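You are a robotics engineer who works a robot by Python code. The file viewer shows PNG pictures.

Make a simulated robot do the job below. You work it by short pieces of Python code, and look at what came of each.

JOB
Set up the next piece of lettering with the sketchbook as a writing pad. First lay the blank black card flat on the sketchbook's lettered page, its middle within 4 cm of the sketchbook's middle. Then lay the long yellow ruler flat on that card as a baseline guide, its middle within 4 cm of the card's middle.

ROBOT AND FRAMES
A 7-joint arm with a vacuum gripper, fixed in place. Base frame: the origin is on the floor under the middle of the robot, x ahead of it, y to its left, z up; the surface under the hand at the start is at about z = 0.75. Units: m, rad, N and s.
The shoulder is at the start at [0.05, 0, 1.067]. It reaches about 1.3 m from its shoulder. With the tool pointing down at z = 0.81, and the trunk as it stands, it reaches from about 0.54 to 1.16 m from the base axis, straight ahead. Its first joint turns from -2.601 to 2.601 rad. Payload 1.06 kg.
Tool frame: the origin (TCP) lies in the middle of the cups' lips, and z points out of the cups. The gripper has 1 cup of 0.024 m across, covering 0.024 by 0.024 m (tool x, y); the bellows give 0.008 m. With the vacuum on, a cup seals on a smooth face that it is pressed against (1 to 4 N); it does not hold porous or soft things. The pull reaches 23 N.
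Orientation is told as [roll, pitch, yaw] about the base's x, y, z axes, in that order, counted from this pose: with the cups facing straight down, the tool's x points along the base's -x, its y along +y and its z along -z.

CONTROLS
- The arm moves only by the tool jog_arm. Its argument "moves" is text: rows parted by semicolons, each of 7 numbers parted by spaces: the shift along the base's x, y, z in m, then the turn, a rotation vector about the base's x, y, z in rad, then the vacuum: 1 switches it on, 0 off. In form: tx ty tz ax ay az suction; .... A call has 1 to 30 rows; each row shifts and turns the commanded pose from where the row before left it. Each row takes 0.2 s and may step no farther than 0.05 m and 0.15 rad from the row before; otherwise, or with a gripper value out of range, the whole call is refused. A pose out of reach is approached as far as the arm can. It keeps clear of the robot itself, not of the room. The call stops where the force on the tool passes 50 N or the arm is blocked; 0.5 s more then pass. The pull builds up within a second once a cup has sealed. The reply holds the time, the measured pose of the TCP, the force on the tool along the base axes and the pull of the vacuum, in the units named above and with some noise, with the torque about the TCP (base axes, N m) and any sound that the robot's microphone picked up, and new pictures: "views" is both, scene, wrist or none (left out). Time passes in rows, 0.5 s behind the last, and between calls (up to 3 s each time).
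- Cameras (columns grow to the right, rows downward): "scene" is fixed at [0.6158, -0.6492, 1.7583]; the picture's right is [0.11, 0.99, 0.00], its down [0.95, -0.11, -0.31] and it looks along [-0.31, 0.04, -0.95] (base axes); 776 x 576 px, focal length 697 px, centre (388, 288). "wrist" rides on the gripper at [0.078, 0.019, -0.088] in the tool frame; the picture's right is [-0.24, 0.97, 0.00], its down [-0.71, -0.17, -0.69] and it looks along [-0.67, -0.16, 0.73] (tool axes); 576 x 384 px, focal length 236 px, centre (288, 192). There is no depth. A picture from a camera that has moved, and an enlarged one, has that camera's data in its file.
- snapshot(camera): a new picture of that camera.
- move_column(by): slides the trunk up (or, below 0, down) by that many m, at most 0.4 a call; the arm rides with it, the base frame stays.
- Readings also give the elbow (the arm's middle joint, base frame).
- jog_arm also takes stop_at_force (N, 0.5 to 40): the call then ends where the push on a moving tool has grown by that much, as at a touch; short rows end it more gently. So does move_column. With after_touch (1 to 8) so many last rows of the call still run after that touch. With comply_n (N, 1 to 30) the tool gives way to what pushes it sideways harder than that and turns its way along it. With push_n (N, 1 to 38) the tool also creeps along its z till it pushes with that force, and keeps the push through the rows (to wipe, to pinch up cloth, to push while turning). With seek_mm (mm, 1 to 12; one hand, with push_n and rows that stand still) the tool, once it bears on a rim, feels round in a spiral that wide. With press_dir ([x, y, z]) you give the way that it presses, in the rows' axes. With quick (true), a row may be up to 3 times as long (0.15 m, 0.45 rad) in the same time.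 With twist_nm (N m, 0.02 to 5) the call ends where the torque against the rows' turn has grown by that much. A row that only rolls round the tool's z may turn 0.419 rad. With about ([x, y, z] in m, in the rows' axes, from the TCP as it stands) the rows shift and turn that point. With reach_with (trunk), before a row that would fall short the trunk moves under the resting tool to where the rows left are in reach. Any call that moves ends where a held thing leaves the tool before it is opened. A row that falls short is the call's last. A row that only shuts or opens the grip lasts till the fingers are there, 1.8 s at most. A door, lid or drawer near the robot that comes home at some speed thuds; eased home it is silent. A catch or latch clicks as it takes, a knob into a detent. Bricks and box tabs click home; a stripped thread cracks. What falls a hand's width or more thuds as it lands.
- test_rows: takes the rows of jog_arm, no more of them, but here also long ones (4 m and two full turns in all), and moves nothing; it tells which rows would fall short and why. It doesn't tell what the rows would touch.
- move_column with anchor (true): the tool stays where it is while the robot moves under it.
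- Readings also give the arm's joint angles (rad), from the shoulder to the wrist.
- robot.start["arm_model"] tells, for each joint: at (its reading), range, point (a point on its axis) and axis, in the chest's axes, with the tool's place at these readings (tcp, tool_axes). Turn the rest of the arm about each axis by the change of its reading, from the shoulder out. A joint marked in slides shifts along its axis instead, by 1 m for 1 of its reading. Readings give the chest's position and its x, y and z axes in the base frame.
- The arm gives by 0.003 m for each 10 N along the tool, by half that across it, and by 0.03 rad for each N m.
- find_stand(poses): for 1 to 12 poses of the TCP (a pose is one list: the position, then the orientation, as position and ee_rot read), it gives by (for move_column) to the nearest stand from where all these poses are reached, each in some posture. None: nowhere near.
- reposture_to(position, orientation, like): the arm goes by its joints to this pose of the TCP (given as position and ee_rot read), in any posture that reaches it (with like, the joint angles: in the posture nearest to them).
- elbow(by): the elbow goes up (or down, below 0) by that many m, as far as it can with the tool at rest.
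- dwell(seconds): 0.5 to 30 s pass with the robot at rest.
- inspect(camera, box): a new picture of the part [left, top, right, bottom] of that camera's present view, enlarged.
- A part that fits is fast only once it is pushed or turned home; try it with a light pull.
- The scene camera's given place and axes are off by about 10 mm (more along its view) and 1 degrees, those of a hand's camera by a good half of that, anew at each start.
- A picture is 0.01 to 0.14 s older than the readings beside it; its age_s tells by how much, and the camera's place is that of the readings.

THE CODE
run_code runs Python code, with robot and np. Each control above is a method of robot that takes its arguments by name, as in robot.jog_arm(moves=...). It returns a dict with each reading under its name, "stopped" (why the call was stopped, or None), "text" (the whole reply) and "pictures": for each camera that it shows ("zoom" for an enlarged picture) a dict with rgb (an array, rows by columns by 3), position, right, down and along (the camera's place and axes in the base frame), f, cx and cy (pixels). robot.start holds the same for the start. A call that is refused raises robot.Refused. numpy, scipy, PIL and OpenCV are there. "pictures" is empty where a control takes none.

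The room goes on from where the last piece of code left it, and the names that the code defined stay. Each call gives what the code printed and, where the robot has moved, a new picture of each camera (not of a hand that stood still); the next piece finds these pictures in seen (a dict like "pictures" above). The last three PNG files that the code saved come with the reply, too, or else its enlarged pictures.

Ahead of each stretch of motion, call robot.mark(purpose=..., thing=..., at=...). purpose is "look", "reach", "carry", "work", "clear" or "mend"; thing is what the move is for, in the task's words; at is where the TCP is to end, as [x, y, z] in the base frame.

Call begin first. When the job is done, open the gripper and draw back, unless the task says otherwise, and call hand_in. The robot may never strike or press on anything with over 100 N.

Request:
begin()

```text
The code runs in /workdir/runs/start0.
t: 0.0
position: [0.3568, -0.6286, 0.9515]
ee_rot: [-0.001, 0.0, 0.0]
wrist_force: [0.0, 0.9, 0.6]
ft_torque: [0.02, 0.0, -0.01]
pull: 0.1
joint angles: [1.115, 1.681, 0.122, 0.101, 0.0, -1.681, -1.115]
elbow: [0.3133, -0.5379, 1.1307]
trunk travel left (down, up): [-0.562, 0.148]
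chest position: [0.0001, -0.0008, 1.0676]
chest axes: [[1.0, 0.0, 0.0], [0.0, 1.0, 0.0001], [0.0, -0.0001, 1.0]]
at 0 s; pictures: scene, wrist
```

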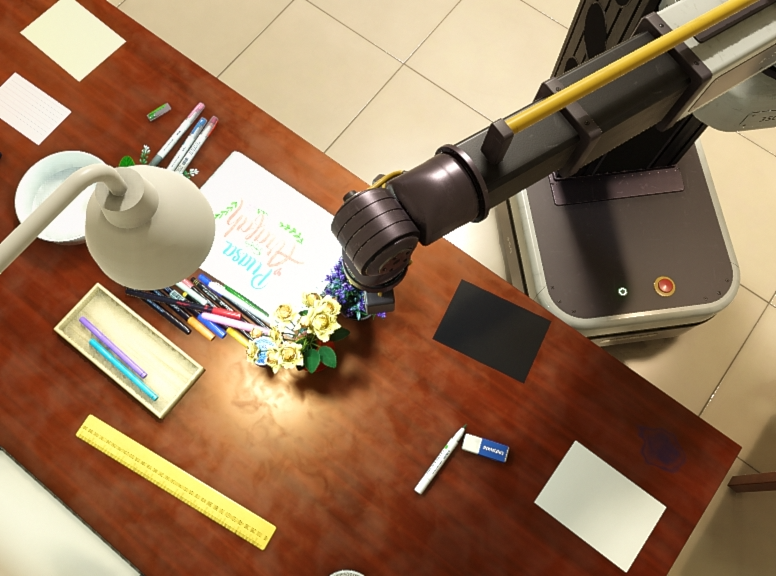

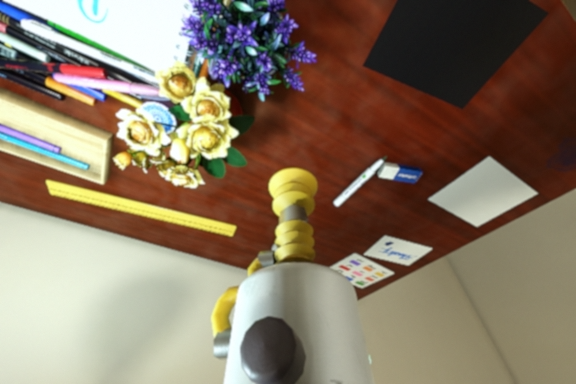

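```python
print(robot.start.keys())
for k,v in robot.start.items():
    if k!='pictures': print(k,v)
for c,p in robot.start['pictures'].items():
    print(c,{k:v for k,v in p.items() if k!='rgb'})
S0=robot.start['pictures']['scene'];W0=robot.start['pictures']['wrist']
def ray(p,u,v):
    d=np.array(p['along'])+np.array(p['right'])*(u-p['cx'])/p['f']+np.array(p['down'])*(v-p['cy'])/p['f']
    return np.array(p['position']),d/np.linalg.norm(d)
def bp(p,u,v,z=0.75):
    o,d=ray(p,u,v);return o+d*(z-o[2])/d[2]
def proj(p,X):
    d=np.array(X)-np.array(p['position']);a=d@np.array(p['along'])
    return np.array([p['cx']+p['f']*(d@np.array(p['right']))/a,p['cy']+p['f']*(d@np.array(p['down']))/a])
def tri(*obs):
    A=np.zeros((3,3));b=np.zeros(3);R=[]
    for p,u,v in obs:
        o,d=ray(p,u,v);M=np.eye(3)-np.outer(d,d);A+=M;b+=M@o;R.append((o,M))
    X=np.linalg.solve(A,b);return X,[round(float(np.linalg.norm(M@(X-o))),4) for o,M in R]
np.set_printoptions(precision=4,suppress=True)
z1=robot.inspect(camera='scene',box=[170,130,410,340])
z2=robot.inspect(camera='scene',box=[50,390,310,570])
z3=robot.inspect(camera='scene',box=[0,100,280,340])
```

```text
dict_keys(['stopped', 'text', 't', 'position', 'ee_rot', 'wrist_force', 'ft_torque', 'pull', 'joint angles', 'elbow', 'trunk travel left (down, up)', 'chest position', 'chest axes', 'pictures', 'arm_model'])
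stopped None
text t: 0.0
position: [0.3568, -0.6286, 0.9515]
ee_rot: [-0.001, 0.0, 0.0]
wrist_force: [0.0, 0.9, 0.6]
ft_torque: [0.02, 0.0, -0.01]
pull: 0.1
joint angles: [1.115, 1.681, 0.122, 0.101, 0.0, -1.681, -1.115]
elbow: [0.3133, -0.5379, 1.1307]
trunk travel left (down, up): [-0.562, 0.148]
chest position: [0.0001, -0.0008, 1.0676]
chest axes: [[1.0, 0.0, 0.0], [0.0, 1.0, 0.0001], [0.0, -0.0001, 1.0]]
t 0.0
position [0.3568, -0.6286, 0.9515]
ee_rot [-0.001, 0.0, 0.0]
wrist_force [0.0, 0.9, 0.6]
ft_torque [0.02, 0.0, -0.01]
pull 0.1
joint angles [1.115, 1.681, 0.122, 0.101, 0.0, -1.681, -1.115]
elbow [0.3133, -0.5379, 1.1307]
trunk travel left (down, up) [-0.562, 0.148]
chest position [0.0001, -0.0008, 1.0676]
chest axes [[1.0, 0.0, 0.0], [0.0, 1.0, 0.0001], [0.0, -0.0001, 1.0]]
arm_model {'at': [1.11579, 1.68005, 0.122, 0.10105, 0.0, -1.68005, -1.11579], 'range': [[-2.56563, 2.56563], [0.66323, 2.40855], [0.0, 0.31416], [0.0, 0.31416], [-2.86234, 2.86234], [-2.00713, 2.00713], [-3.00197, 3.00197]], 'point': [[0.05, 0.0001, -0.1299], [0.05, 0.0001, 0.0001], [0.2606, -0.4304, 0.0527], [0.3135, -0.5384, 0.0659], [0.3135, -0.5384, 0.0659], [0.3572, -0.6277, 0.0768], [0.3572, -0.6277, 0.0118]], 'axis': [[0.0, -0.0001, -1.0], [-0.8982, -0.4395, 0.0], [0.4369, -0.8929, 0.1091], [0.4369, -0.8929, 0.1091], [0.4369, -0.8929, 0.1091], [-0.8982, -0.4395, 0.0001], [0.0, -0.0001, -1.0]], 'slides': [False, False, True, True, False, False, False], 'tcp': [0.3572, -0.6277, -0.1162], 'tool_axes': [[-1.0, 0.0, 0.0], [0.0, 1.0, -0.0001], [0.0, -0.0001, -1.0]]}
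scene {'position': array([ 0.6158, -0.6492,  1.7583]), 'right': array([0.1148, 0.9934, 0.    ]), 'down': array([ 0.9454, -0.1092, -0.3072]), 'along': array([-0.3052,  0.0353, -0.9517]), 'f': 697.4, 'cx': 388.0, 'cy': 288.0, 'age_s': 0.083}
wrist {'position': array([ 0.2782, -0.6077,  1.0389]), 'right': array([2.35e-01, 9.72e-01, 4.00e-04]), 'down': array([ 0.7081, -0.1716,  0.685 ]), 'along': array([ 0.6659, -0.1607, -0.7286]), 'f': 236.1, 'cx': 288.0, 'cy': 192.0, 'age_s': 0.027}
at 0 s; pictures: 002_zoom.png, 003_zoom.png, 004_zoom.png
```

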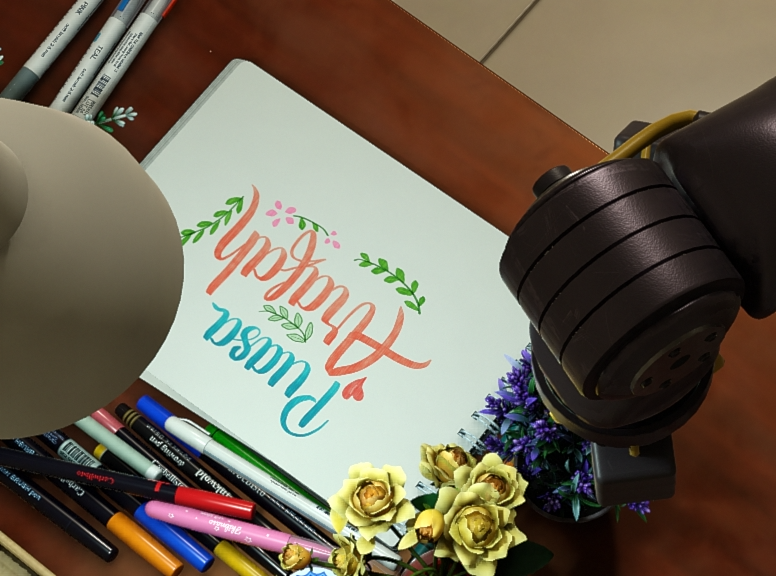

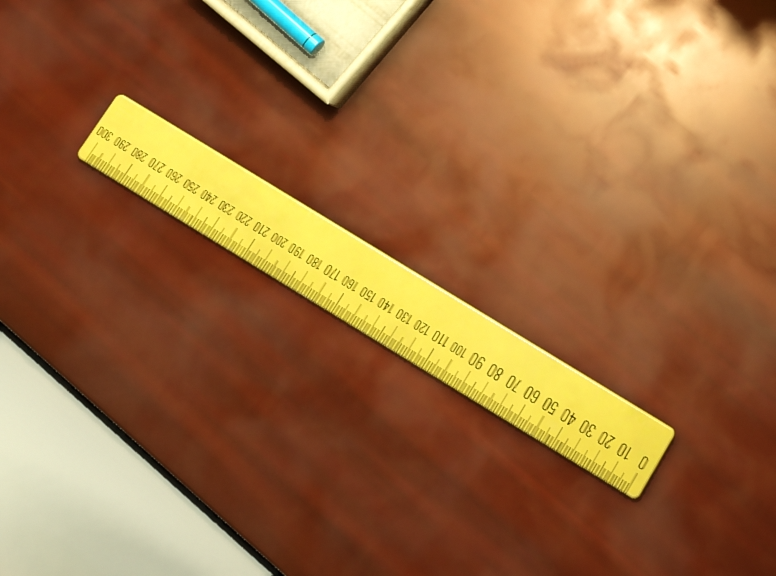

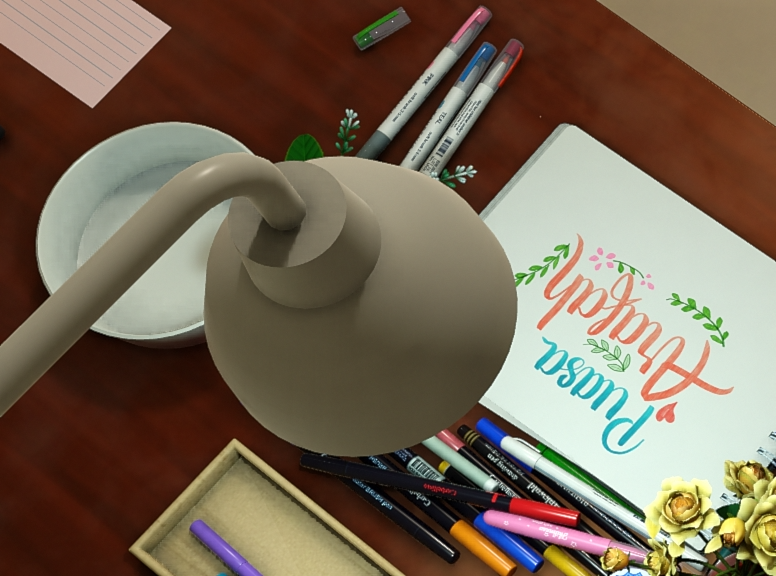

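```python
Z1=z1['pictures']['zoom'];Z2=z2['pictures']['zoom'];Z3=z3['pictures']['zoom']
print({k:v for k,v in Z1.items() if k!='rgb'})
print('card',[bp(S0,*q) for q in [(463,280),(551,320),(525,382),(433,340)]])
print('card w',[bp(W0,*q) for q in [(547,13),(463,108),(364,65)]])
for a,b in [((551,320),(547,13)),((525,382),(463,108)),((433,340),(364,65)),((576,441),(489,156)),((535,502),(429,199)),((666,508),(537,193)),((627,571),(478,226))]:
    print(tri((S0,*a),(W0,*b)))
print('ruler',[bp(Z2,*q) for q in [(119,92),(677,429),(637,501),(76,156)]])
print('ruler w',[bp(W0,*q) for q in [(46,180),(237,225),(234,237),(50,193)]])
print('book',[bp(Z1,*q,z=0.76) for q in [(238,55),(505,234),(140,165),(140,378),(470,440),(530,345)]])
z4=robot.inspect(camera='scene',box=[410,260,570,400])
z5=robot.inspect(camera='wrist',box=[0,0,330,220])
z6=robot.inspect(camera='scene',box=[230,250,410,390])
```

```text
{'position': array([ 0.6158, -0.6492,  1.7583]), 'right': array([0.1148, 0.9934, 0.    ]), 'down': array([ 0.9454, -0.1092, -0.3072]), 'along': array([-0.3052,  0.0353, -0.9517]), 'f': 1912.9, 'cx': 656.8, 'cy': 433.4, 'age_s': 0.083}
card [array([ 0.2928, -0.4967,  0.75  ]), array([ 0.3705, -0.3752,  0.75  ]), array([ 0.4582, -0.4302,  0.75  ]), array([ 0.3806, -0.5548,  0.75  ])]
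card w [array([ 0.3678, -0.3679,  0.75  ]), array([ 0.453 , -0.4232,  0.75  ]), array([ 0.3732, -0.5433,  0.75  ])]
(array([ 0.3687, -0.3735,  0.753 ]), [0.0033, 0.0033])
(array([ 0.4557, -0.4259,  0.7477]), [0.0042, 0.0042])
(array([ 0.3771, -0.5478,  0.7416]), [0.0064, 0.0064])
(array([ 0.5471, -0.3675,  0.7447]), [0.0044, 0.0044])
(array([ 0.6232, -0.4399,  0.744 ]), [0.0047, 0.0047])
(array([ 0.6512, -0.2617,  0.7444]), [0.0042, 0.0042])
(array([ 0.7252, -0.3334,  0.7449]), [0.0039, 0.0039])
ruler [array([ 0.4319, -1.0587,  0.75  ]), array([ 0.616 , -0.8023,  0.75  ]), array([ 0.6448, -0.8223,  0.75  ]), array([ 0.4601, -1.0786,  0.75  ])]
ruler w [array([ 0.4253, -1.042 ,  0.75  ]), array([ 0.6041, -0.7878,  0.75  ]), array([ 0.6391, -0.8085,  0.75  ]), array([ 0.4501, -1.0618,  0.75  ])]
book [array([ 0.0361, -0.8291,  0.76  ]), array([ 0.1676, -0.6841,  0.76  ]), array([ 0.1006, -0.8885,  0.76  ]), array([ 0.2308, -0.8927,  0.76  ]), array([ 0.2877, -0.7143,  0.76  ]), array([ 0.2362, -0.6764,  0.76  ])]
at 0 s; pictures: 005_zoom.png, 006_zoom.png, 007_zoom.png
```

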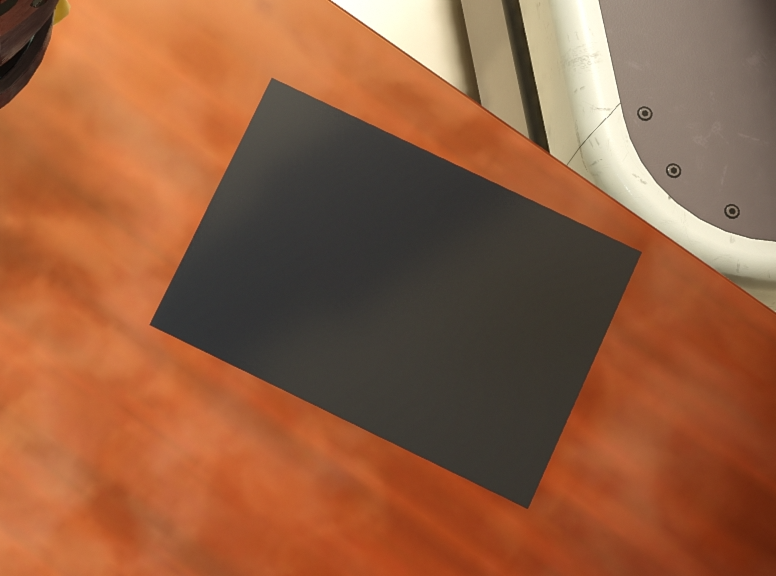

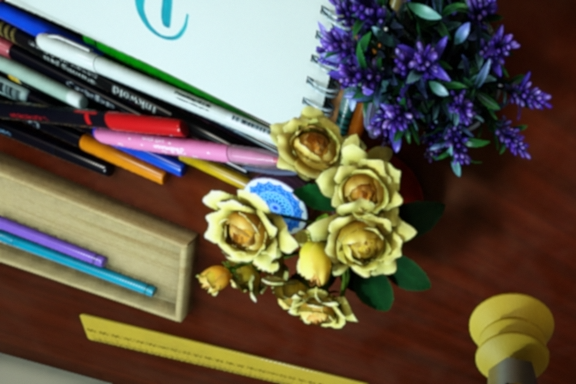

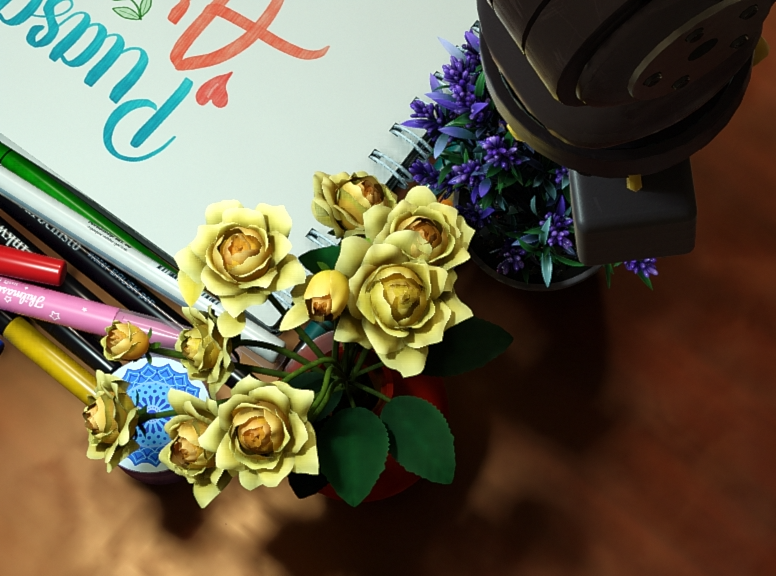

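```python
Z4=z4['pictures']['zoom'];Z5=z5['pictures']['zoom'];Z6=z6['pictures']['zoom']
for a,b in [((240,250),(245,228)),((400,295),(365,243)),((425,233),(358,187)),((360,195),(312,145)),((322,300),(315,268)),((122,340),(212,280)),((260,432),(315,312)),((640,268),(530,95)),((125,158),(168,37)),((500,152),(425,60))]:
    print(a,tri((Z6,*a),(Z5,*b)))
cc=[bp(Z4,*q) for q in [(272,78),(642,253),(528,509),(150,324)]];print(cc,np.mean(cc,0))
for z in [0.95,1.0,1.05,1.1,1.15,1.2,1.25,1.3]:
    a=bp(S0,86,228,z);b=bp(S0,215,228,z);print(z,bp(S0,150,228,z),np.linalg.norm(a-b),bp(S0,122,190,z),bp(S0,0,260,z))
z7=robot.inspect(camera='scene',box=[320,0,776,330])
z8=robot.inspect(camera='wrist',box=[0,150,400,384])
```

```text
(240, 250) (array([ 0.3443, -0.7565,  0.8556]), [0.0027, 0.0027])
(400, 295) (array([ 0.3657, -0.7043,  0.8559]), [0.004, 0.004])
(425, 233) (array([ 0.342 , -0.6964,  0.8468]), [0.0022, 0.0022])
(360, 195) (array([ 0.3223, -0.7171,  0.8301]), [0.0036, 0.0036])
(322, 300) (array([ 0.3676, -0.7292,  0.8665]), [0.0036, 0.0036])
(122, 340) (array([ 0.3691, -0.7974,  0.8522]), [0.0024, 0.0024])
(260, 432) (array([ 0.404 , -0.7549,  0.8516]), [0.0023, 0.0023])
(640, 268) (array([ 0.3409, -0.6171,  0.7742]), [0.0102, 0.0102])
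(125, 158) (array([ 0.2676, -0.8119,  0.7381]), [0.0018, 0.0018])
(500, 152) (array([ 0.3047, -0.6628,  0.8022]), [0.0098, 0.0098])
[array([ 0.291 , -0.4983,  0.75  ]), array([ 0.3729, -0.3745,  0.75  ]), array([ 0.4605, -0.432 ,  0.75  ]), array([ 0.3786, -0.5558,  0.75  ])] [ 0.3757 -0.4651  0.75  ]
0.95 [ 0.2439 -0.9063  0.95  ] 0.16159078191986997 [ 0.1871 -0.9412  0.95  ] [ 0.2656 -1.0906  0.95  ]
1.0 [ 0.2669 -0.8904  1.    ] 0.15159506362716488 [ 0.2136 -0.9232  1.    ] [ 0.2872 -1.0633  1.    ]
1.05 [ 0.2899 -0.8745  1.05  ] 0.14159934533445975 [ 0.2402 -0.9051  1.05  ] [ 0.3089 -1.036   1.05  ]
1.1 [ 0.3129 -0.8586  1.1   ] 0.13160362704175474 [ 0.2667 -0.887   1.1   ] [ 0.3306 -1.0087  1.1   ]
1.15 [ 0.3359 -0.8427  1.15  ] 0.12160790874904964 [ 0.2932 -0.869   1.15  ] [ 0.3522 -0.9814  1.15  ]
1.2 [ 0.3589 -0.8268  1.2   ] 0.11161219045634464 [ 0.3197 -0.8509  1.2   ] [ 0.3739 -0.9541  1.2   ]
1.25 [ 0.3819 -0.8109  1.25  ] 0.10161647216363953 [ 0.3462 -0.8328  1.25  ] [ 0.3956 -0.9268  1.25  ]
1.3 [ 0.4049 -0.795   1.3   ] 0.09162075387093452 [ 0.3727 -0.8148  1.3   ] [ 0.4172 -0.8995  1.3   ]
at 0 s; pictures: 008_zoom.png, 009_zoom.png
```

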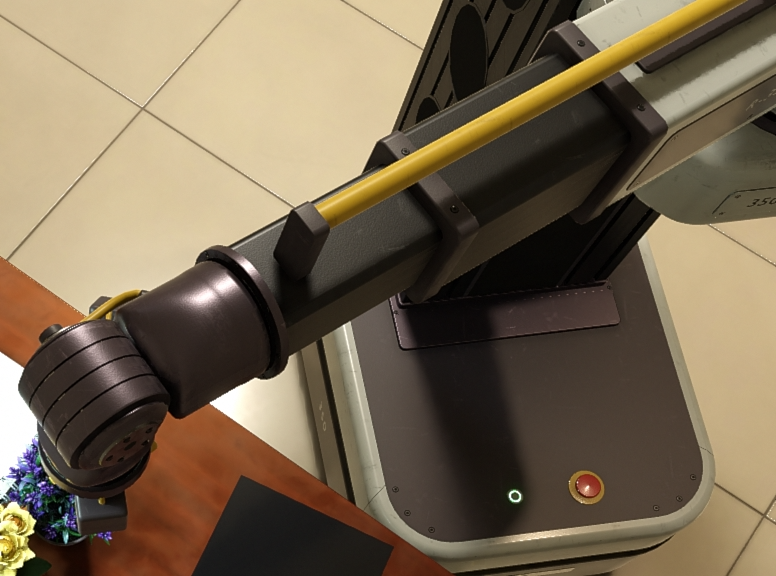

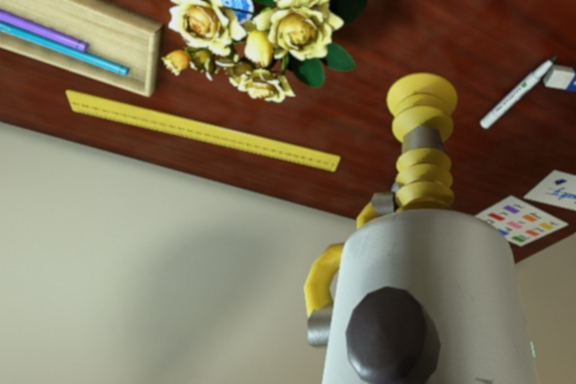

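```python
z9=robot.inspect(camera='scene',box=[170,270,450,490])
Z9=z9['pictures']['zoom']
import cv2
from PIL import Image
im=Z9['rgb'].astype(np.float32)
g=cv2.GaussianBlur(im[:,:,2],(0,0),6)
Image.fromarray(cv2.applyColorMap(np.clip(g*1.4,0,255).astype(np.uint8),cv2.COLORMAP_JET)[:,:,::-1]).save('a.png')
Image.fromarray((255*(im/255)**0.6).astype(np.uint8)).save('b.png')
for q in [(280,390),(285,400),(275,395),(290,390)]:
    P=bp(S0,*q);o,d=ray(S0,*q);r=d*[1,1,-1]
    for ql in [(150,228),(158,245)]:
        o2,d2=ray(S0,*ql)
        t=np.linalg.lstsq(np.c_[r,-d2],o2-P,rcond=None)[0]
        print(q,ql,P+r*t[0],o2+d2*t[1])
```

```text
(280, 390) (150, 228) [ 0.3507 -0.8422  1.1721] [ 0.3461 -0.8357  1.1721]
(280, 390) (158, 245) [ 0.3552 -0.839   1.1478] [ 0.3531 -0.8361  1.1479]
(285, 400) (150, 228) [ 0.3674 -0.8372  1.2015] [ 0.3596 -0.8263  1.2016]
(285, 400) (158, 245) [ 0.3714 -0.8342  1.1779] [ 0.3661 -0.8269  1.178 ]
(275, 395) (150, 228) [ 0.3596 -0.8533  1.1731] [ 0.3467 -0.8353  1.1733]
(275, 395) (158, 245) [ 0.364  -0.8498  1.1488] [ 0.3536 -0.8358  1.149 ]
(290, 390) (150, 228) [ 0.3499 -0.8239  1.1895] [ 0.3541 -0.8301  1.1895]
(290, 390) (158, 245) [ 0.3542 -0.821   1.1658] [ 0.3609 -0.8306  1.1658]
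at 0 s; pictures: a.png, b.png
```

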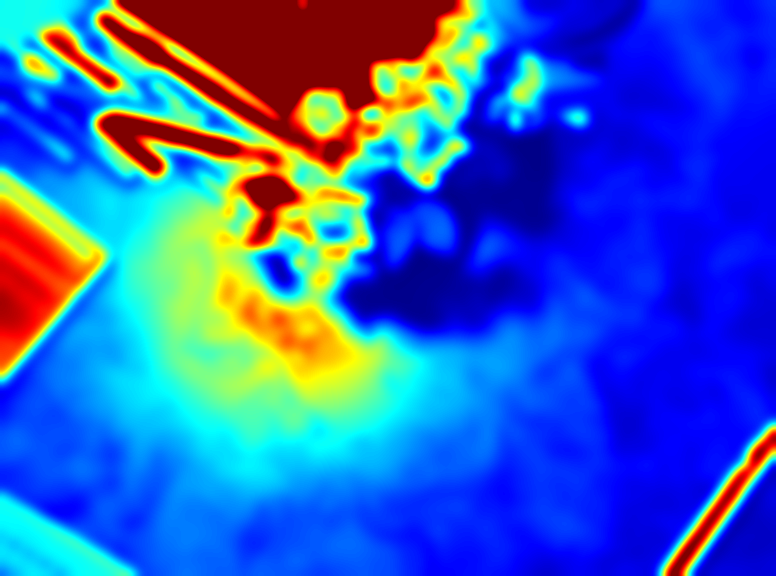

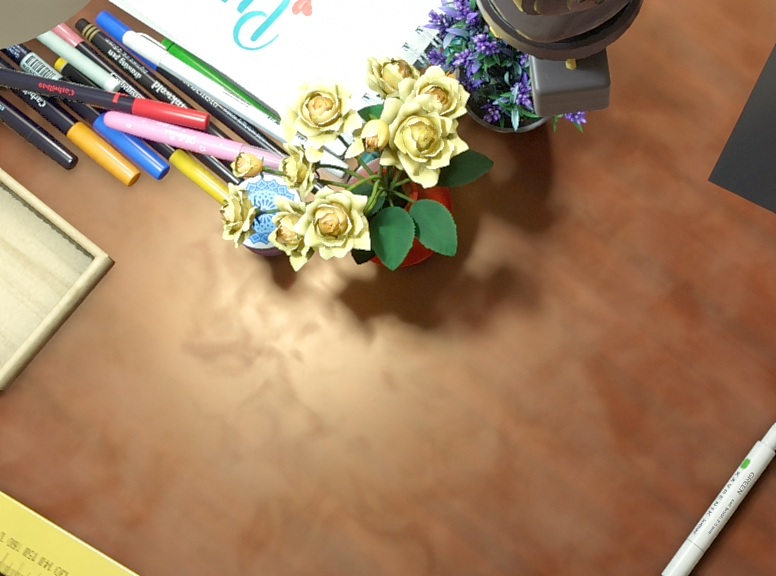

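```python
from scipy.interpolate import CubicSpline, PchipInterpolator
cmd=np.array(robot.start['position'],float); cyaw=0.0
def path(pts,yaws=None,step=0.04):
    P=np.array([cmd]+[np.array(p,float) for p in pts]); Y=np.array([cyaw]+(list(yaws) if yaws is not None else [cyaw]*len(pts)))
    s=np.r_[0,np.cumsum(np.linalg.norm(np.diff(P,axis=0),axis=1))]
    f=PchipInterpolator(s,np.c_[P,Y]); u=np.linspace(0,s[-1],1000); Q=f(u)
    L=np.r_[0,np.cumsum(np.linalg.norm(np.diff(Q*[1,1,1,0.25],axis=0),axis=1))]
    n=max(2,int(np.ceil(L[-1]/step))+2)
    w=np.ones(n); w[0]=w[-1]=0.35
    if n>4: w[1]=w[-2]=0.75
    l=np.r_[0,np.cumsum(w)]/w.sum()*L[-1]
    return f(np.interp(l,L,u))
def rows(Q,vac):
    return '; '.join('%.5f %.5f %.5f 0 0 %.5f %d'%(*d,vac) for d in np.diff(Q,axis=0))
def go(pts,yaws=None,vac=0,step=0.04,**kw):
    global cmd,cyaw
    Q=path(pts,yaws,step)
    r=robot.jog_arm(moves=rows(Q,vac),**kw)
    if r['stopped']: cmd=np.array(r['position'],float); cyaw=r['ee_rot'][2]
    else: cmd=Q[-1,:3].copy(); cyaw=Q[-1,3]
    print(r['text']); return r
tgt=[0.373,-0.461,0.785]
print(robot.test_rows(moves=rows(path([tgt,[0.373,-0.461,0.74]]),0))['text'])
robot.mark(purpose='reach',thing='blank black card',at=[0.373,-0.461,0.75])
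r=go([[0.367,-0.52,0.875],tgt])
```

```text
every row is in reach
t: 2.2
position: [0.3729, -0.4614, 0.7845]
ee_rot: [-0.001, 0.0, 0.0]
wrist_force: [-0.9, 0.5, 0.1]
ft_torque: [0.0, -0.01, -0.01]
pull: 0.1
joint angles: [0.96, 1.414, 0.054, 0.035, 0.0, -1.412, -0.96]
elbow: [0.3127, -0.3797, 0.9953]
joints allow a turn about the tool's z of: [3.84, -1.92]
trunk travel left (down, up): [-0.562, 0.148]
chest position: [0.0, -0.0007, 1.0676]
chest axes: [[1.0, 0.0, 0.0001], [0.0, 1.0, 0.0], [-0.0001, 0.0, 1.0]]
at 2 s; pictures: scene, wrist
```

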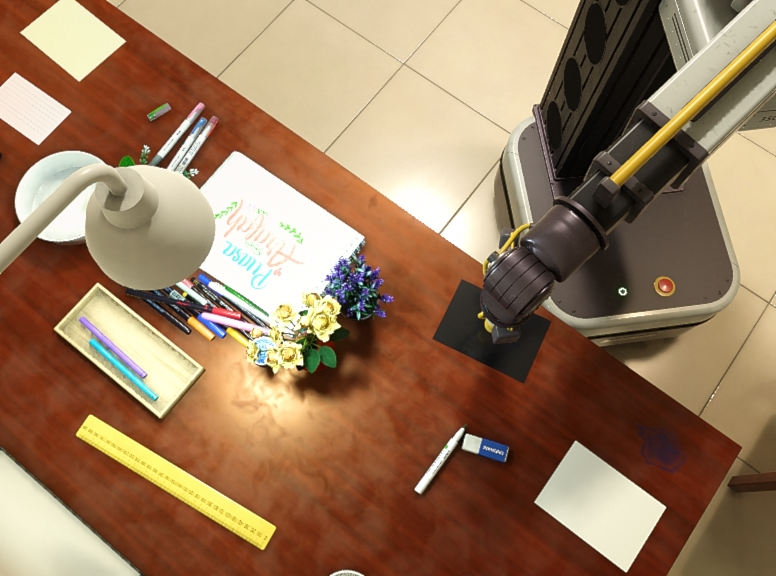

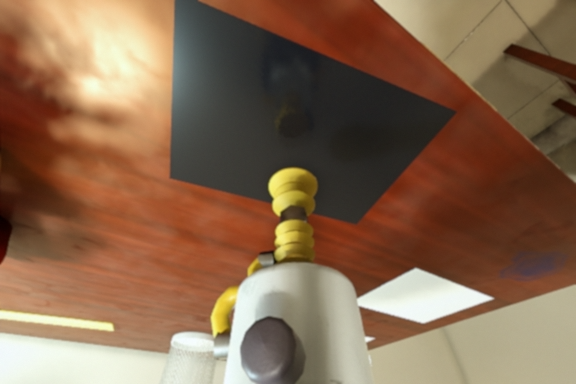

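```python
S1=seen['scene'];W1=seen['wrist']
for a,b in [((547,13),(455,112)),((463,108),(357,223)),((364,65),(170,178)),((489,156),(417,267)),((537,193),(494,298)),((478,226),(423,323))]:
    print(tri((W0,*a),(W1,*b)),bp(W1,*b))
print('cup',proj(W1,r['position']),proj(S1,r['position']))
za=robot.inspect(camera='scene',box=[150,100,410,350]);ZA=za['pictures']['zoom']
zb=robot.inspect(camera='scene',box=[280,220,410,330]);ZB=zb['pictures']['zoom']
zc=robot.inspect(camera='scene',box=[420,210,600,390]);ZC=zc['pictures']['zoom']
```

```text
(array([ 0.3668, -0.3709,  0.7544]), [0.0006, 0.0006]) [ 0.37   -0.3676  0.75  ]
(array([ 0.4533, -0.4229,  0.7498]), [0.0001, 0.0001]) [ 0.4531 -0.4228  0.75  ]
(array([ 0.3739, -0.5431,  0.7505]), [0.0008, 0.0008]) [ 0.3751 -0.5435  0.75  ]
(array([ 0.5435, -0.3651,  0.7475]), [0.0001, 0.0001]) [ 0.5386 -0.3666  0.75  ]
(array([ 0.6455, -0.262 ,  0.7482]), [0.0003, 0.0003]) [ 0.6396 -0.2652  0.75  ]
(array([ 0.7157, -0.3357,  0.7502]), [0.0012, 0.0012]) [ 0.7133 -0.3371  0.75  ]
cup [287.1522 189.2246] [497.8335 321.9214]
at 2 s; pictures: 014_zoom.png, 015_zoom.png, 016_zoom.png
```

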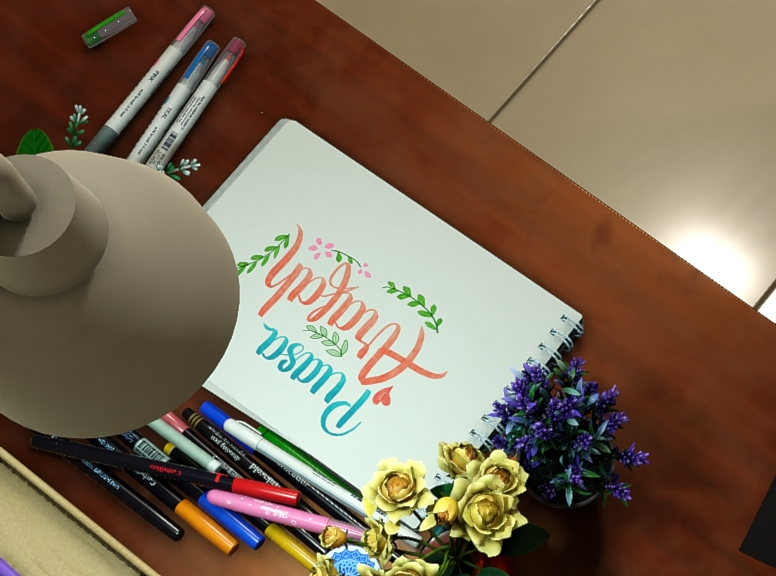

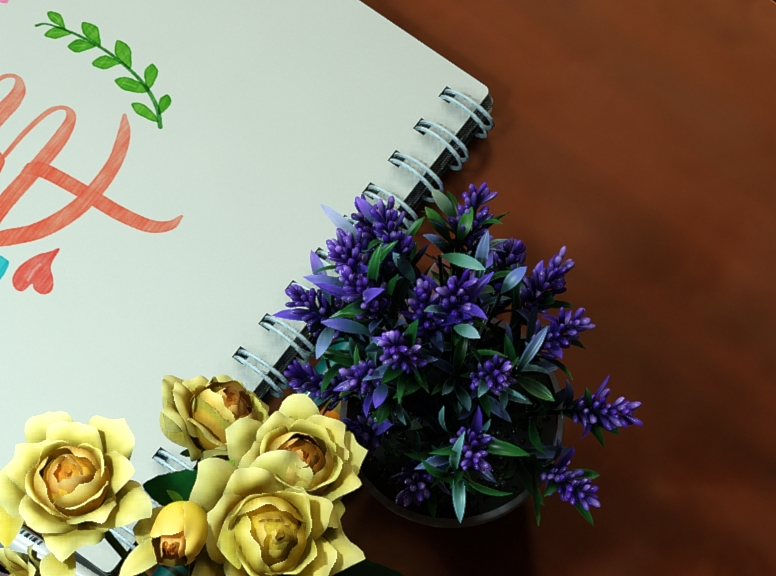

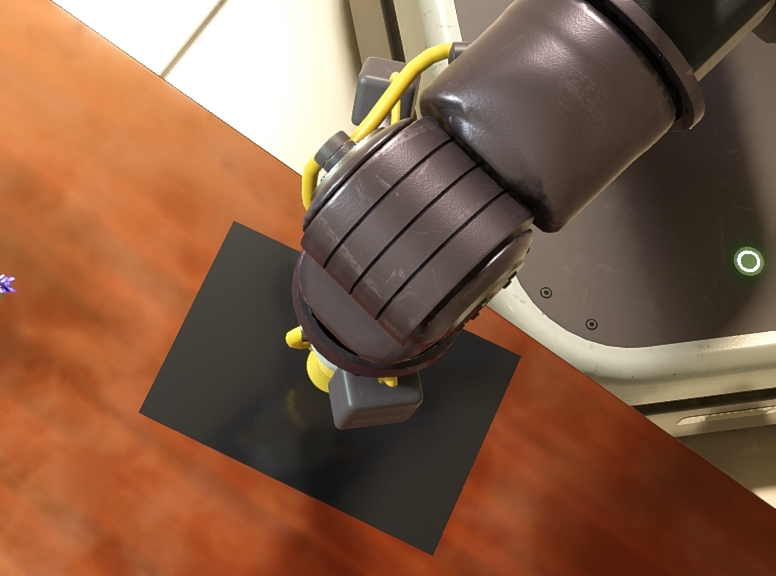

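```python
robot.mark(purpose='reach',thing='blank black card',at=[0.374,-0.460,0.75])
r=robot.jog_arm(moves='0.001 0.001 -0.026 0 0 0 0; 0 0 -0.004 0 0 0 1; 0 0 -0.003 0 0 0 1; 0 0 -0.003 0 0 0 1; 0 0 -0.002 0 0 0 1; 0 0 -0.002 0 0 0 1; 0 0 -0.002 0 0 0 1; 0 0 -0.002 0 0 0 1',stop_at_force=3)
print(r['text'])
for z in [0.755,0.765]:
    print(z,[bp(ZA,*q,z=z) for q in [(284,115),(586,315),(203,207),(203,387),(440,480),(360,490)]])
```

```text
t: 4.8
position: [0.3733, -0.4601, 0.7498]
ee_rot: [-0.001, 0.0, 0.0]
wrist_force: [0.1, 0.4, -1.0]
ft_torque: [0.0, 0.0, 0.01]
pull: 16.1
joint angles: [0.956, 1.354, 0.058, 0.038, 0.0, -1.354, -0.956]
elbow: [0.3172, -0.3811, 0.9655]
joints allow a turn about the tool's z of: [3.84, -1.92]
trunk travel left (down, up): [-0.562, 0.148]
chest position: [0.0001, -0.0007, 1.0675]
chest axes: [[1.0, 0.0, 0.0], [0.0, 1.0, 0.0], [0.0, 0.0, 1.0]]
stopped in row 6: the force on the tool changed by as much as was asked; the commanded pose now lies on the row's line, as far along as the tool got
0.755 [array([ 0.0329, -0.8307,  0.755 ]), array([ 0.2072, -0.6363,  0.755 ]), array([ 0.0975, -0.8894,  0.755 ]), array([ 0.2291, -0.8937,  0.755 ]), array([ 0.3111, -0.7427,  0.755 ]), array([ 0.3119, -0.7948,  0.755 ])]
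0.765 [array([ 0.0387, -0.8289,  0.765 ]), array([ 0.2113, -0.6364,  0.765 ]), array([ 0.1027, -0.887 ,  0.765 ]), array([ 0.233 , -0.8912,  0.765 ]), array([ 0.3142, -0.7418,  0.765 ]), array([ 0.3149, -0.7933,  0.765 ])]
at 5 s; pictures: scene, wrist
```

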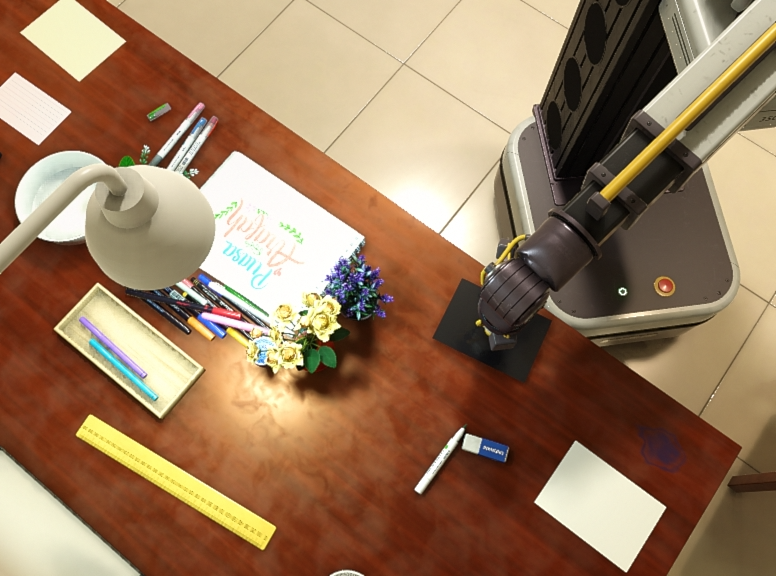

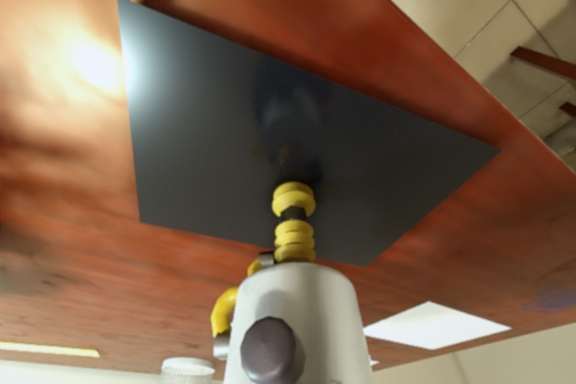

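```python
S2=seen['scene'];W2=seen['wrist']
for a,b in [((640,412),(550,102)),((597,502),(527,155)),((400,352),(420,60)),((490,378),(420,60)),((472,452),(458,108)),((413,488),(452,145)),((400,352),(345,50))]:
    print(a,tri((ZB,*a),(Z5,*b)))
def mray(p,u,v):
    P=bp(p,u,v);o,d=ray(p,u,v);return P,d*[1,1,-1]
for p,q in [(W2,(113,60)),(W1,(115,58)),(S0,(267,385))]:
    P,rr=mray(p,*q)
    for ql in [(150,228),(158,245)]:
        o2,d2=ray(S0,*ql);t=np.linalg.lstsq(np.c_[rr,-d2],o2-P,rcond=None)[0]
        print(q,ql,P+rr*t[0],o2+d2*t[1])
print([bp(W2,*q,z=0.751) for q in [(500,150),(366,265),(139,221)]])
# top-down map
def topdown(p,z,x0=-0.05,x1=0.7,y0=-1.2,y1=-0.4,res=0.001):
    xs=np.arange(x0,x1,res);ys=np.arange(y0,y1,res);X,Y=np.meshgrid(xs,ys,indexing='ij')
    D=np.stack([X,Y,np.full_like(X,z)],-1)-p['position'];a=D@p['along']
    u=p['cx']+p['f']*(D@p['right'])/a;v=p['cy']+p['f']*(D@p['down'])/a;u[a<=0]=-1
    im=cv2.remap(np.ascontiguousarray(p['rgb']),u.astype(np.float32),v.astype(np.float32),cv2.INTER_LINEAR)
    for x in np.arange(np.ceil(x0*10)/10,x1,0.1):
        i=int(round((x-x0)/res));cv2.line(im,(0,i),(len(ys),i),(0,255,255),1);cv2.putText(im,'%.1f'%x,(2,i-2),0,0.45,(0,255,0))
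    for y in np.arange(np.ceil(y0*10)/10,y1,0.1):
        j=int(round((y-y0)/res));cv2.line(im,(j,0),(j,len(xs)),(0,255,255),1);cv2.putText(im,'%.1f'%y,(j+2,12),0,0.45,(0,255,0))
    return im
Image.fromarray(topdown(S2,0.76)).save('a.png')
```

```text
(640, 412) (array([ 0.3336, -0.604 ,  0.8274]), [0.0054, 0.0054])
(597, 502) (array([ 0.3559, -0.6186,  0.8219]), [0.0049, 0.0049])
(400, 352) (array([ 0.3045, -0.6641,  0.8014]), [0.0085, 0.0085])
(490, 378) (array([ 0.3092, -0.652 ,  0.8011]), [0.0044, 0.0044])
(472, 452) (array([ 0.3318, -0.6503,  0.7962]), [0.0051, 0.0051])
(413, 488) (array([ 0.3447, -0.6623,  0.8066]), [0.0101, 0.0101])
(400, 352) (array([ 0.2993, -0.6781,  0.8138]), [0.0085, 0.0085])
(113, 60) (150, 228) [ 0.3423 -0.8221  1.2024] [ 0.3576 -0.8277  1.1972]
(113, 60) (158, 245) [ 0.3416 -0.8156  1.1933] [ 0.3688 -0.8249  1.1844]
(115, 58) (150, 228) [ 0.34   -0.8294  1.1836] [ 0.3499 -0.8331  1.1803]
(115, 58) (158, 245) [ 0.3392 -0.8226  1.174 ] [ 0.3613 -0.8303  1.1668]
(267, 385) (150, 228) [ 0.3436 -0.8632  1.1395] [ 0.3312 -0.846   1.1398]
(267, 385) (158, 245) [ 0.3485 -0.8594  1.1145] [ 0.3389 -0.8463  1.1147]
[array([ 0.3732, -0.3636,  0.751 ]), array([ 0.4589, -0.4219,  0.751 ]), array([ 0.3779, -0.548 ,  0.751 ])]
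at 5 s; pictures: a.png
```

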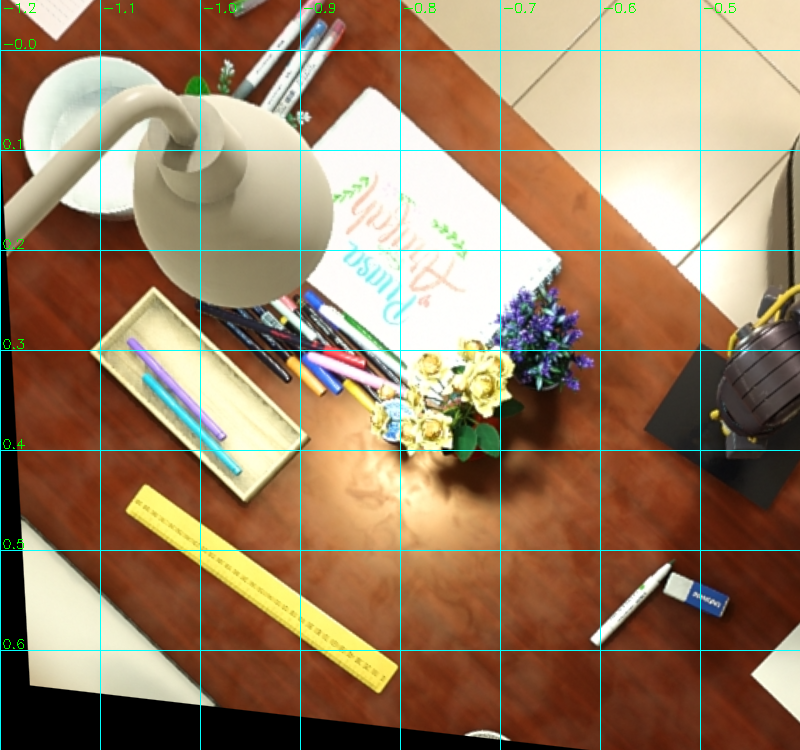

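```python
cmd=np.array(r['position'],float)
robot.mark(purpose='carry',thing='blank black card',at=[0.175,-0.804,0.765])
r=go([[0.371,-0.462,0.80],[0.31,-0.52,0.87],[0.215,-0.65,0.878],[0.18,-0.775,0.845],[0.175,-0.804,0.795]],yaws=[0,-0.04,-0.10,-0.14,-0.145],vac=1,step=0.035)
```

```text
t: 8.7
position: [0.1764, -0.8029, 0.7922]
ee_rot: [0.002, -0.001, -0.147]
wrist_force: [-0.2, -0.8, 0.5]
ft_torque: [0.01, 0.0, -0.01]
pull: 17.2
joint angles: [1.415, 1.471, 0.176, 0.159, 0.0, -1.47, -1.267]
elbow: [0.159, -0.7072, 0.9976]
joints allow a turn about the tool's z of: [4.189, -1.745]
trunk travel left (down, up): [-0.562, 0.148]
chest position: [0.0001, -0.0008, 1.0676]
chest axes: [[1.0, 0.0, 0.0], [0.0, 1.0, 0.0001], [0.0, -0.0001, 1.0]]
at 9 s; pictures: scene, wrist
```

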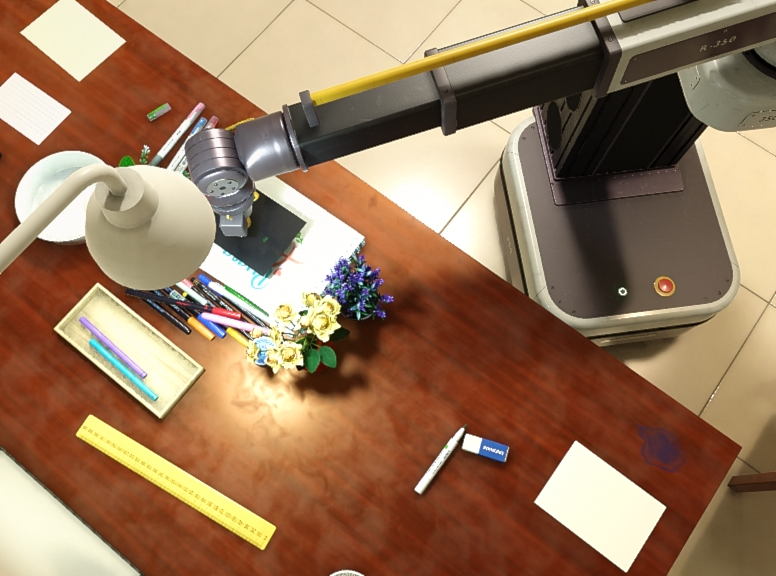

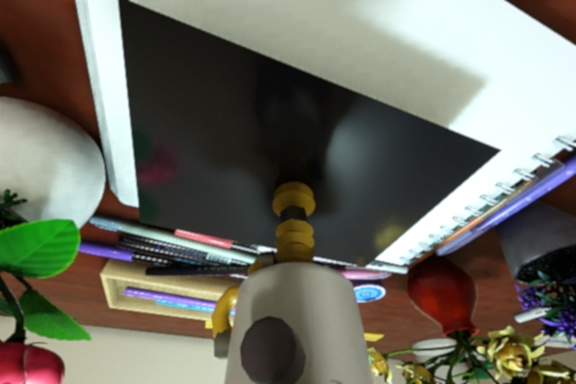

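```python
S3=seen['scene'];W3=seen['wrist']
print({k:v for k,v in W3.items() if k!='rgb'})
Image.fromarray(topdown(W3,0.762,x0=0,x1=0.45,y0=-1.1,y1=-0.55,res=0.0006)).save('a.png')
zd=robot.inspect(camera='wrist',box=[0,0,300,384]);ZD=zd['pictures']['zoom'];Image.fromarray(ZD['rgb']).resize((ZD['rgb'].shape[1]*2,ZD['rgb'].shape[0]*2),Image.LANCZOS).save('b.png')
ze=robot.inspect(camera='wrist',box=[340,110,576,340]);ZE=ze['pictures']['zoom'];Image.fromarray(ZE['rgb']).resize((ZE['rgb'].shape[1]*2,ZE['rgb'].shape[0]*2),Image.LANCZOS).save('c.png')
```

```text
{'position': array([ 0.1016, -0.7715,  0.8802]), 'right': array([0.3755, 0.9268, 0.0007]), 'down': array([ 0.6742, -0.2737,  0.6859]), 'along': array([ 0.6359, -0.2571, -0.7277]), 'f': 236.1, 'cx': 288.0, 'cy': 192.0, 'age_s': 0.015}
at 9 s; pictures: a.png, b.png, c.png
```

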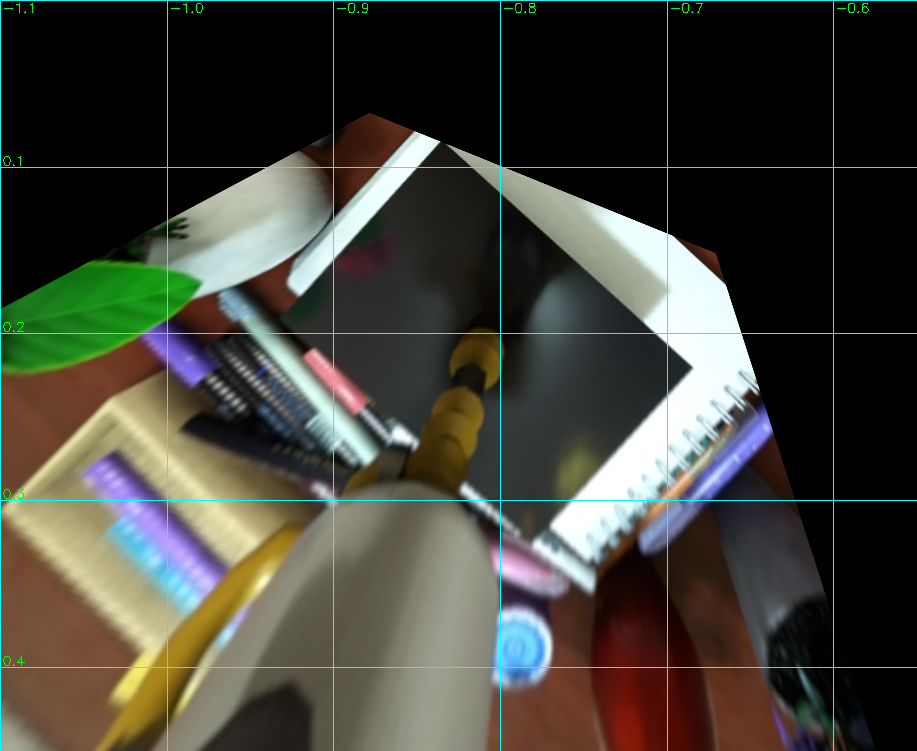

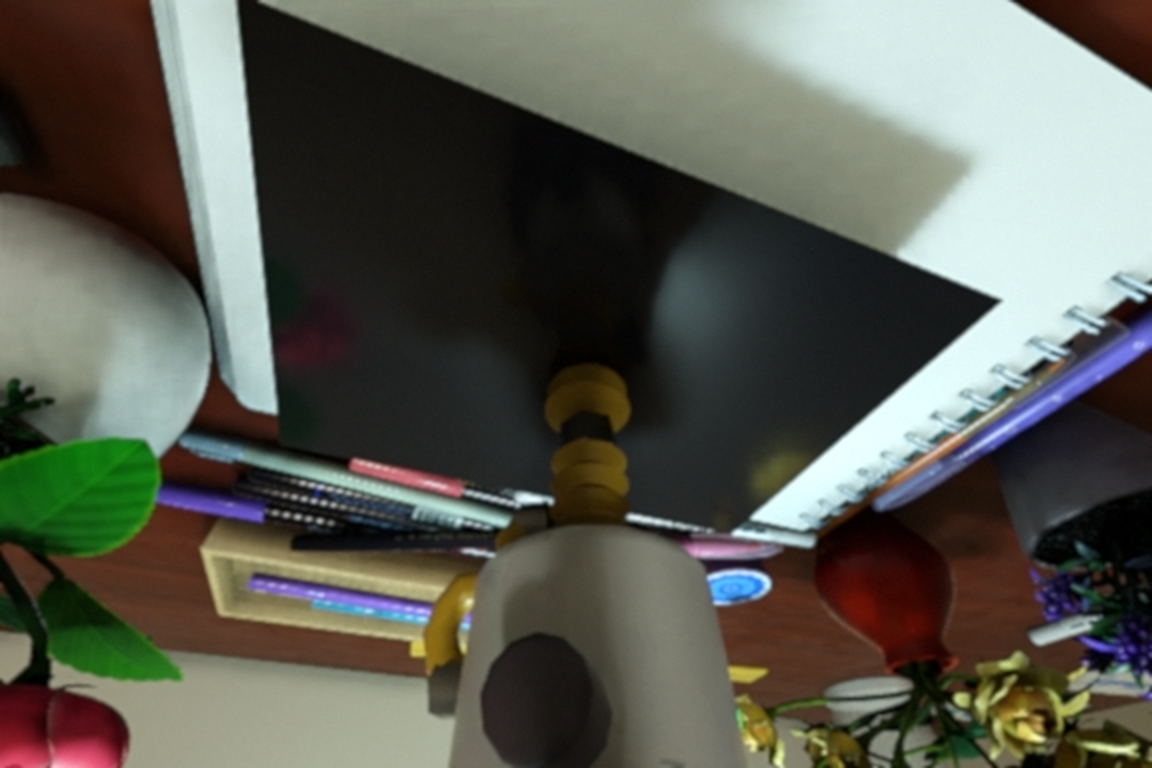

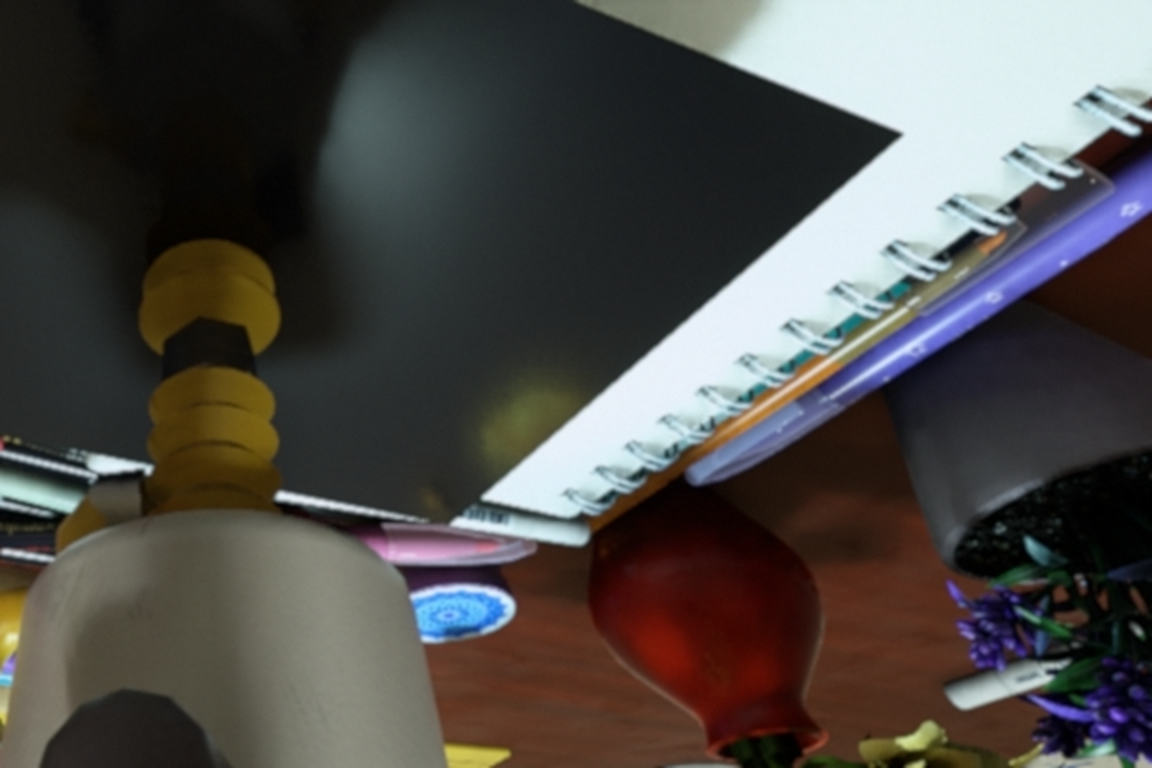

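```python
from scipy.optimize import least_squares
from scipy.spatial.transform import Rotation as Ro
def corr(p,x,kind):
    R=np.c_[p['right'],p['down'],p['along']];e=x[:6] if kind=='s' else x[6:12]
    R2=R@Ro.from_rotvec(e[3:]).as_matrix();q=dict(p);q['position']=np.array(p['position'])+R@e[:3]
    q['right'],q['down'],q['along']=R2.T;return q
OBS=[ # (z prior, sigma, observations)
 (0.7505,0.0005,[(Z4,'s',642,253),(W0,'w',547,13),(W1,'w',455,112),(W2,'w',500,150)]),
 (0.7505,0.0005,[(Z4,'s',528,509),(W0,'w',463,108),(W1,'w',357,223),(W2,'w',366,265)]),
 (0.7505,0.0005,[(Z4,'s',150,324),(W0,'w',364,65),(W1,'w',170,178),(W2,'w',139,221)]),
 (0.7505,0.0005,[(S0,'s',576,441),(W0,'w',489,156),(W1,'w',417,267),(W2,'w',429,301)]),
 (0.7505,0.0005,[(S0,'s',666,508),(W0,'w',537,193),(W1,'w',494,298),(W2,'w',511,328)]),
 (0.7505,0.0005,[(S0,'s',627,571),(W0,'w',478,226),(W1,'w',423,323),(W2,'w',431,348)]),
 (0.7525,0.001,[(Z2,'s',119,92),(W0,'w',46,180)]),
 (0.7525,0.001,[(Z2,'s',677,429),(W0,'w',237,225),(W1,'w',113,323)]),
 (0.7525,0.001,[(Z2,'s',637,501),(W0,'w',234,237),(W1,'w',115,331)]),
 (0.7525,0.001,[(Z2,'s',76,156),(W0,'w',50,193)]),
 (0.85,0.05,[(Z6,'s',240,250),(Z5,'w',245,228)]),
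 (0.85,0.05,[(Z6,'s',122,340),(Z5,'w',212,280)]),
 (0.77,0.05,[(S0,'s',97,283),(W3,'w',100,276)]),
 (0.77,0.05,[(S0,'s',54,329),(W3,'w',109,310)]),
 (0.793,0.002,[(S3,'s',307,222),(W3,'w',500,150)]),
 (0.793,0.002,[(S3,'s',264,278),(W3,'w',366,265)]),
]
def res(x):
    out=[x[:3]/[0.01,0.01,0.015],x[3:6]/0.017,x[6:9]/0.005,x[9:12]/0.01]
    for i,(z,sz,ob) in enumerate(OBS):
        X=x[12+3*i:15+3*i];out.append([(X[2]-z)/sz])
        for p,k,u,v in ob:
            out.append((proj(corr(p,x,k),X)-[u,v])/(p['f']/(697 if k=='s' else 236)))
    out.append((proj(corr(W1,x,'w'),[0.3729,-0.4614,0.7845])-[293,185])/[1,2])
    return np.concatenate(out)
x0=np.r_[np.zeros(12),np.concatenate([bp(o[2][0][0],*o[2][0][2:],z=o[0]) for o in OBS])]
sol=least_squares(res,x0,loss='soft_l1');XC=sol.x
print(XC[:12],np.sqrt(np.mean(sol.fun**2)));print(XC[12:].reshape(-1,3))
cs=lambda p:corr(p,XC,'s');cw=lambda p:corr(p,XC,'w')
for z in [0.754,0.758,0.762]:
    print(z,'scene',[bp(cs(ZA),*q,z=z)[:2] for q in [(284,115),(586,315),(203,207),(203,387)]])
    print(z,'wrist',[bp(cw(W3),*q,z=z)[:2] for q in [(76,0),(108,185),(122,204),(506,0),(576,45),(405,264)]])
A=topdown(cs(ZA),0.758,x0=-0.06,x1=0.42,y0=-1.05,y1=-0.55,res=0.0006);B=topdown(cw(W3),0.758,x0=-0.06,x1=0.42,y0=-1.05,y1=-0.55,res=0.0006);C=topdown(cw(Z5),0.758,x0=-0.06,x1=0.42,y0=-1.05,y1=-0.55,res=0.0006)
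Image.fromarray(A).save('a.png');Image.fromarray(B).save('b.png');Image.fromarray(C).save('c.png')
```

```text
[ 0.0054  0.003   0.0133  0.0043  0.0026  0.0035 -0.0032  0.0005  0.0029
 -0.0117  0.0028  0.0008] 0.9724633696044727
[[ 0.3728 -0.3707  0.7506]
 [ 0.4583 -0.4261  0.7505]
 [ 0.3775 -0.5479  0.7508]
 [ 0.5464 -0.3691  0.7501]
 [ 0.6494 -0.265   0.7505]
 [ 0.7219 -0.3376  0.7506]
 [ 0.4294 -1.0433  0.7524]
 [ 0.6108 -0.7919  0.752 ]
 [ 0.6397 -0.8116  0.753 ]
 [ 0.4558 -1.0638  0.7522]
 [ 0.3449 -0.7474  0.8674]
 [ 0.3687 -0.7872  0.8629]
 [ 0.2388 -1.0302  0.7675]
 [ 0.3025 -1.0904  0.7705]
 [ 0.1898 -0.7122  0.7934]
 [ 0.2692 -0.7813  0.7923]]
0.754 scene [array([ 0.0336, -0.819 ]), array([ 0.2071, -0.6274]), array([ 0.0975, -0.8773]), array([ 0.2279, -0.8819])]
0.754 wrist [array([ 0.08  , -0.8594]), array([ 0.1595, -0.9356]), array([ 0.1779, -0.9427]), array([ 0.1461, -0.6958]), array([ 0.1769, -0.6624]), array([ 0.3565, -0.7461])]
0.758 scene [array([ 0.0359, -0.8183]), array([ 0.2087, -0.6274]), array([ 0.0996, -0.8763]), array([ 0.2295, -0.8809])]
0.758 wrist [array([ 0.0807, -0.8567]), array([ 0.1576, -0.9304]), array([ 0.1754, -0.9373]), array([ 0.1447, -0.6983]), array([ 0.1745, -0.666 ]), array([ 0.3484, -0.747 ])]
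0.762 scene [array([ 0.0383, -0.8176]), array([ 0.2103, -0.6275]), array([ 0.1017, -0.8754]), array([ 0.231, -0.88 ])]
0.762 wrist [array([ 0.0815, -0.854 ]), array([ 0.1558, -0.9253]), array([ 0.173 , -0.9319]), array([ 0.1433, -0.7009]), array([ 0.1722, -0.6696]), array([ 0.3402, -0.748 ])]
at 9 s; pictures: a.png, b.png, c.png
```

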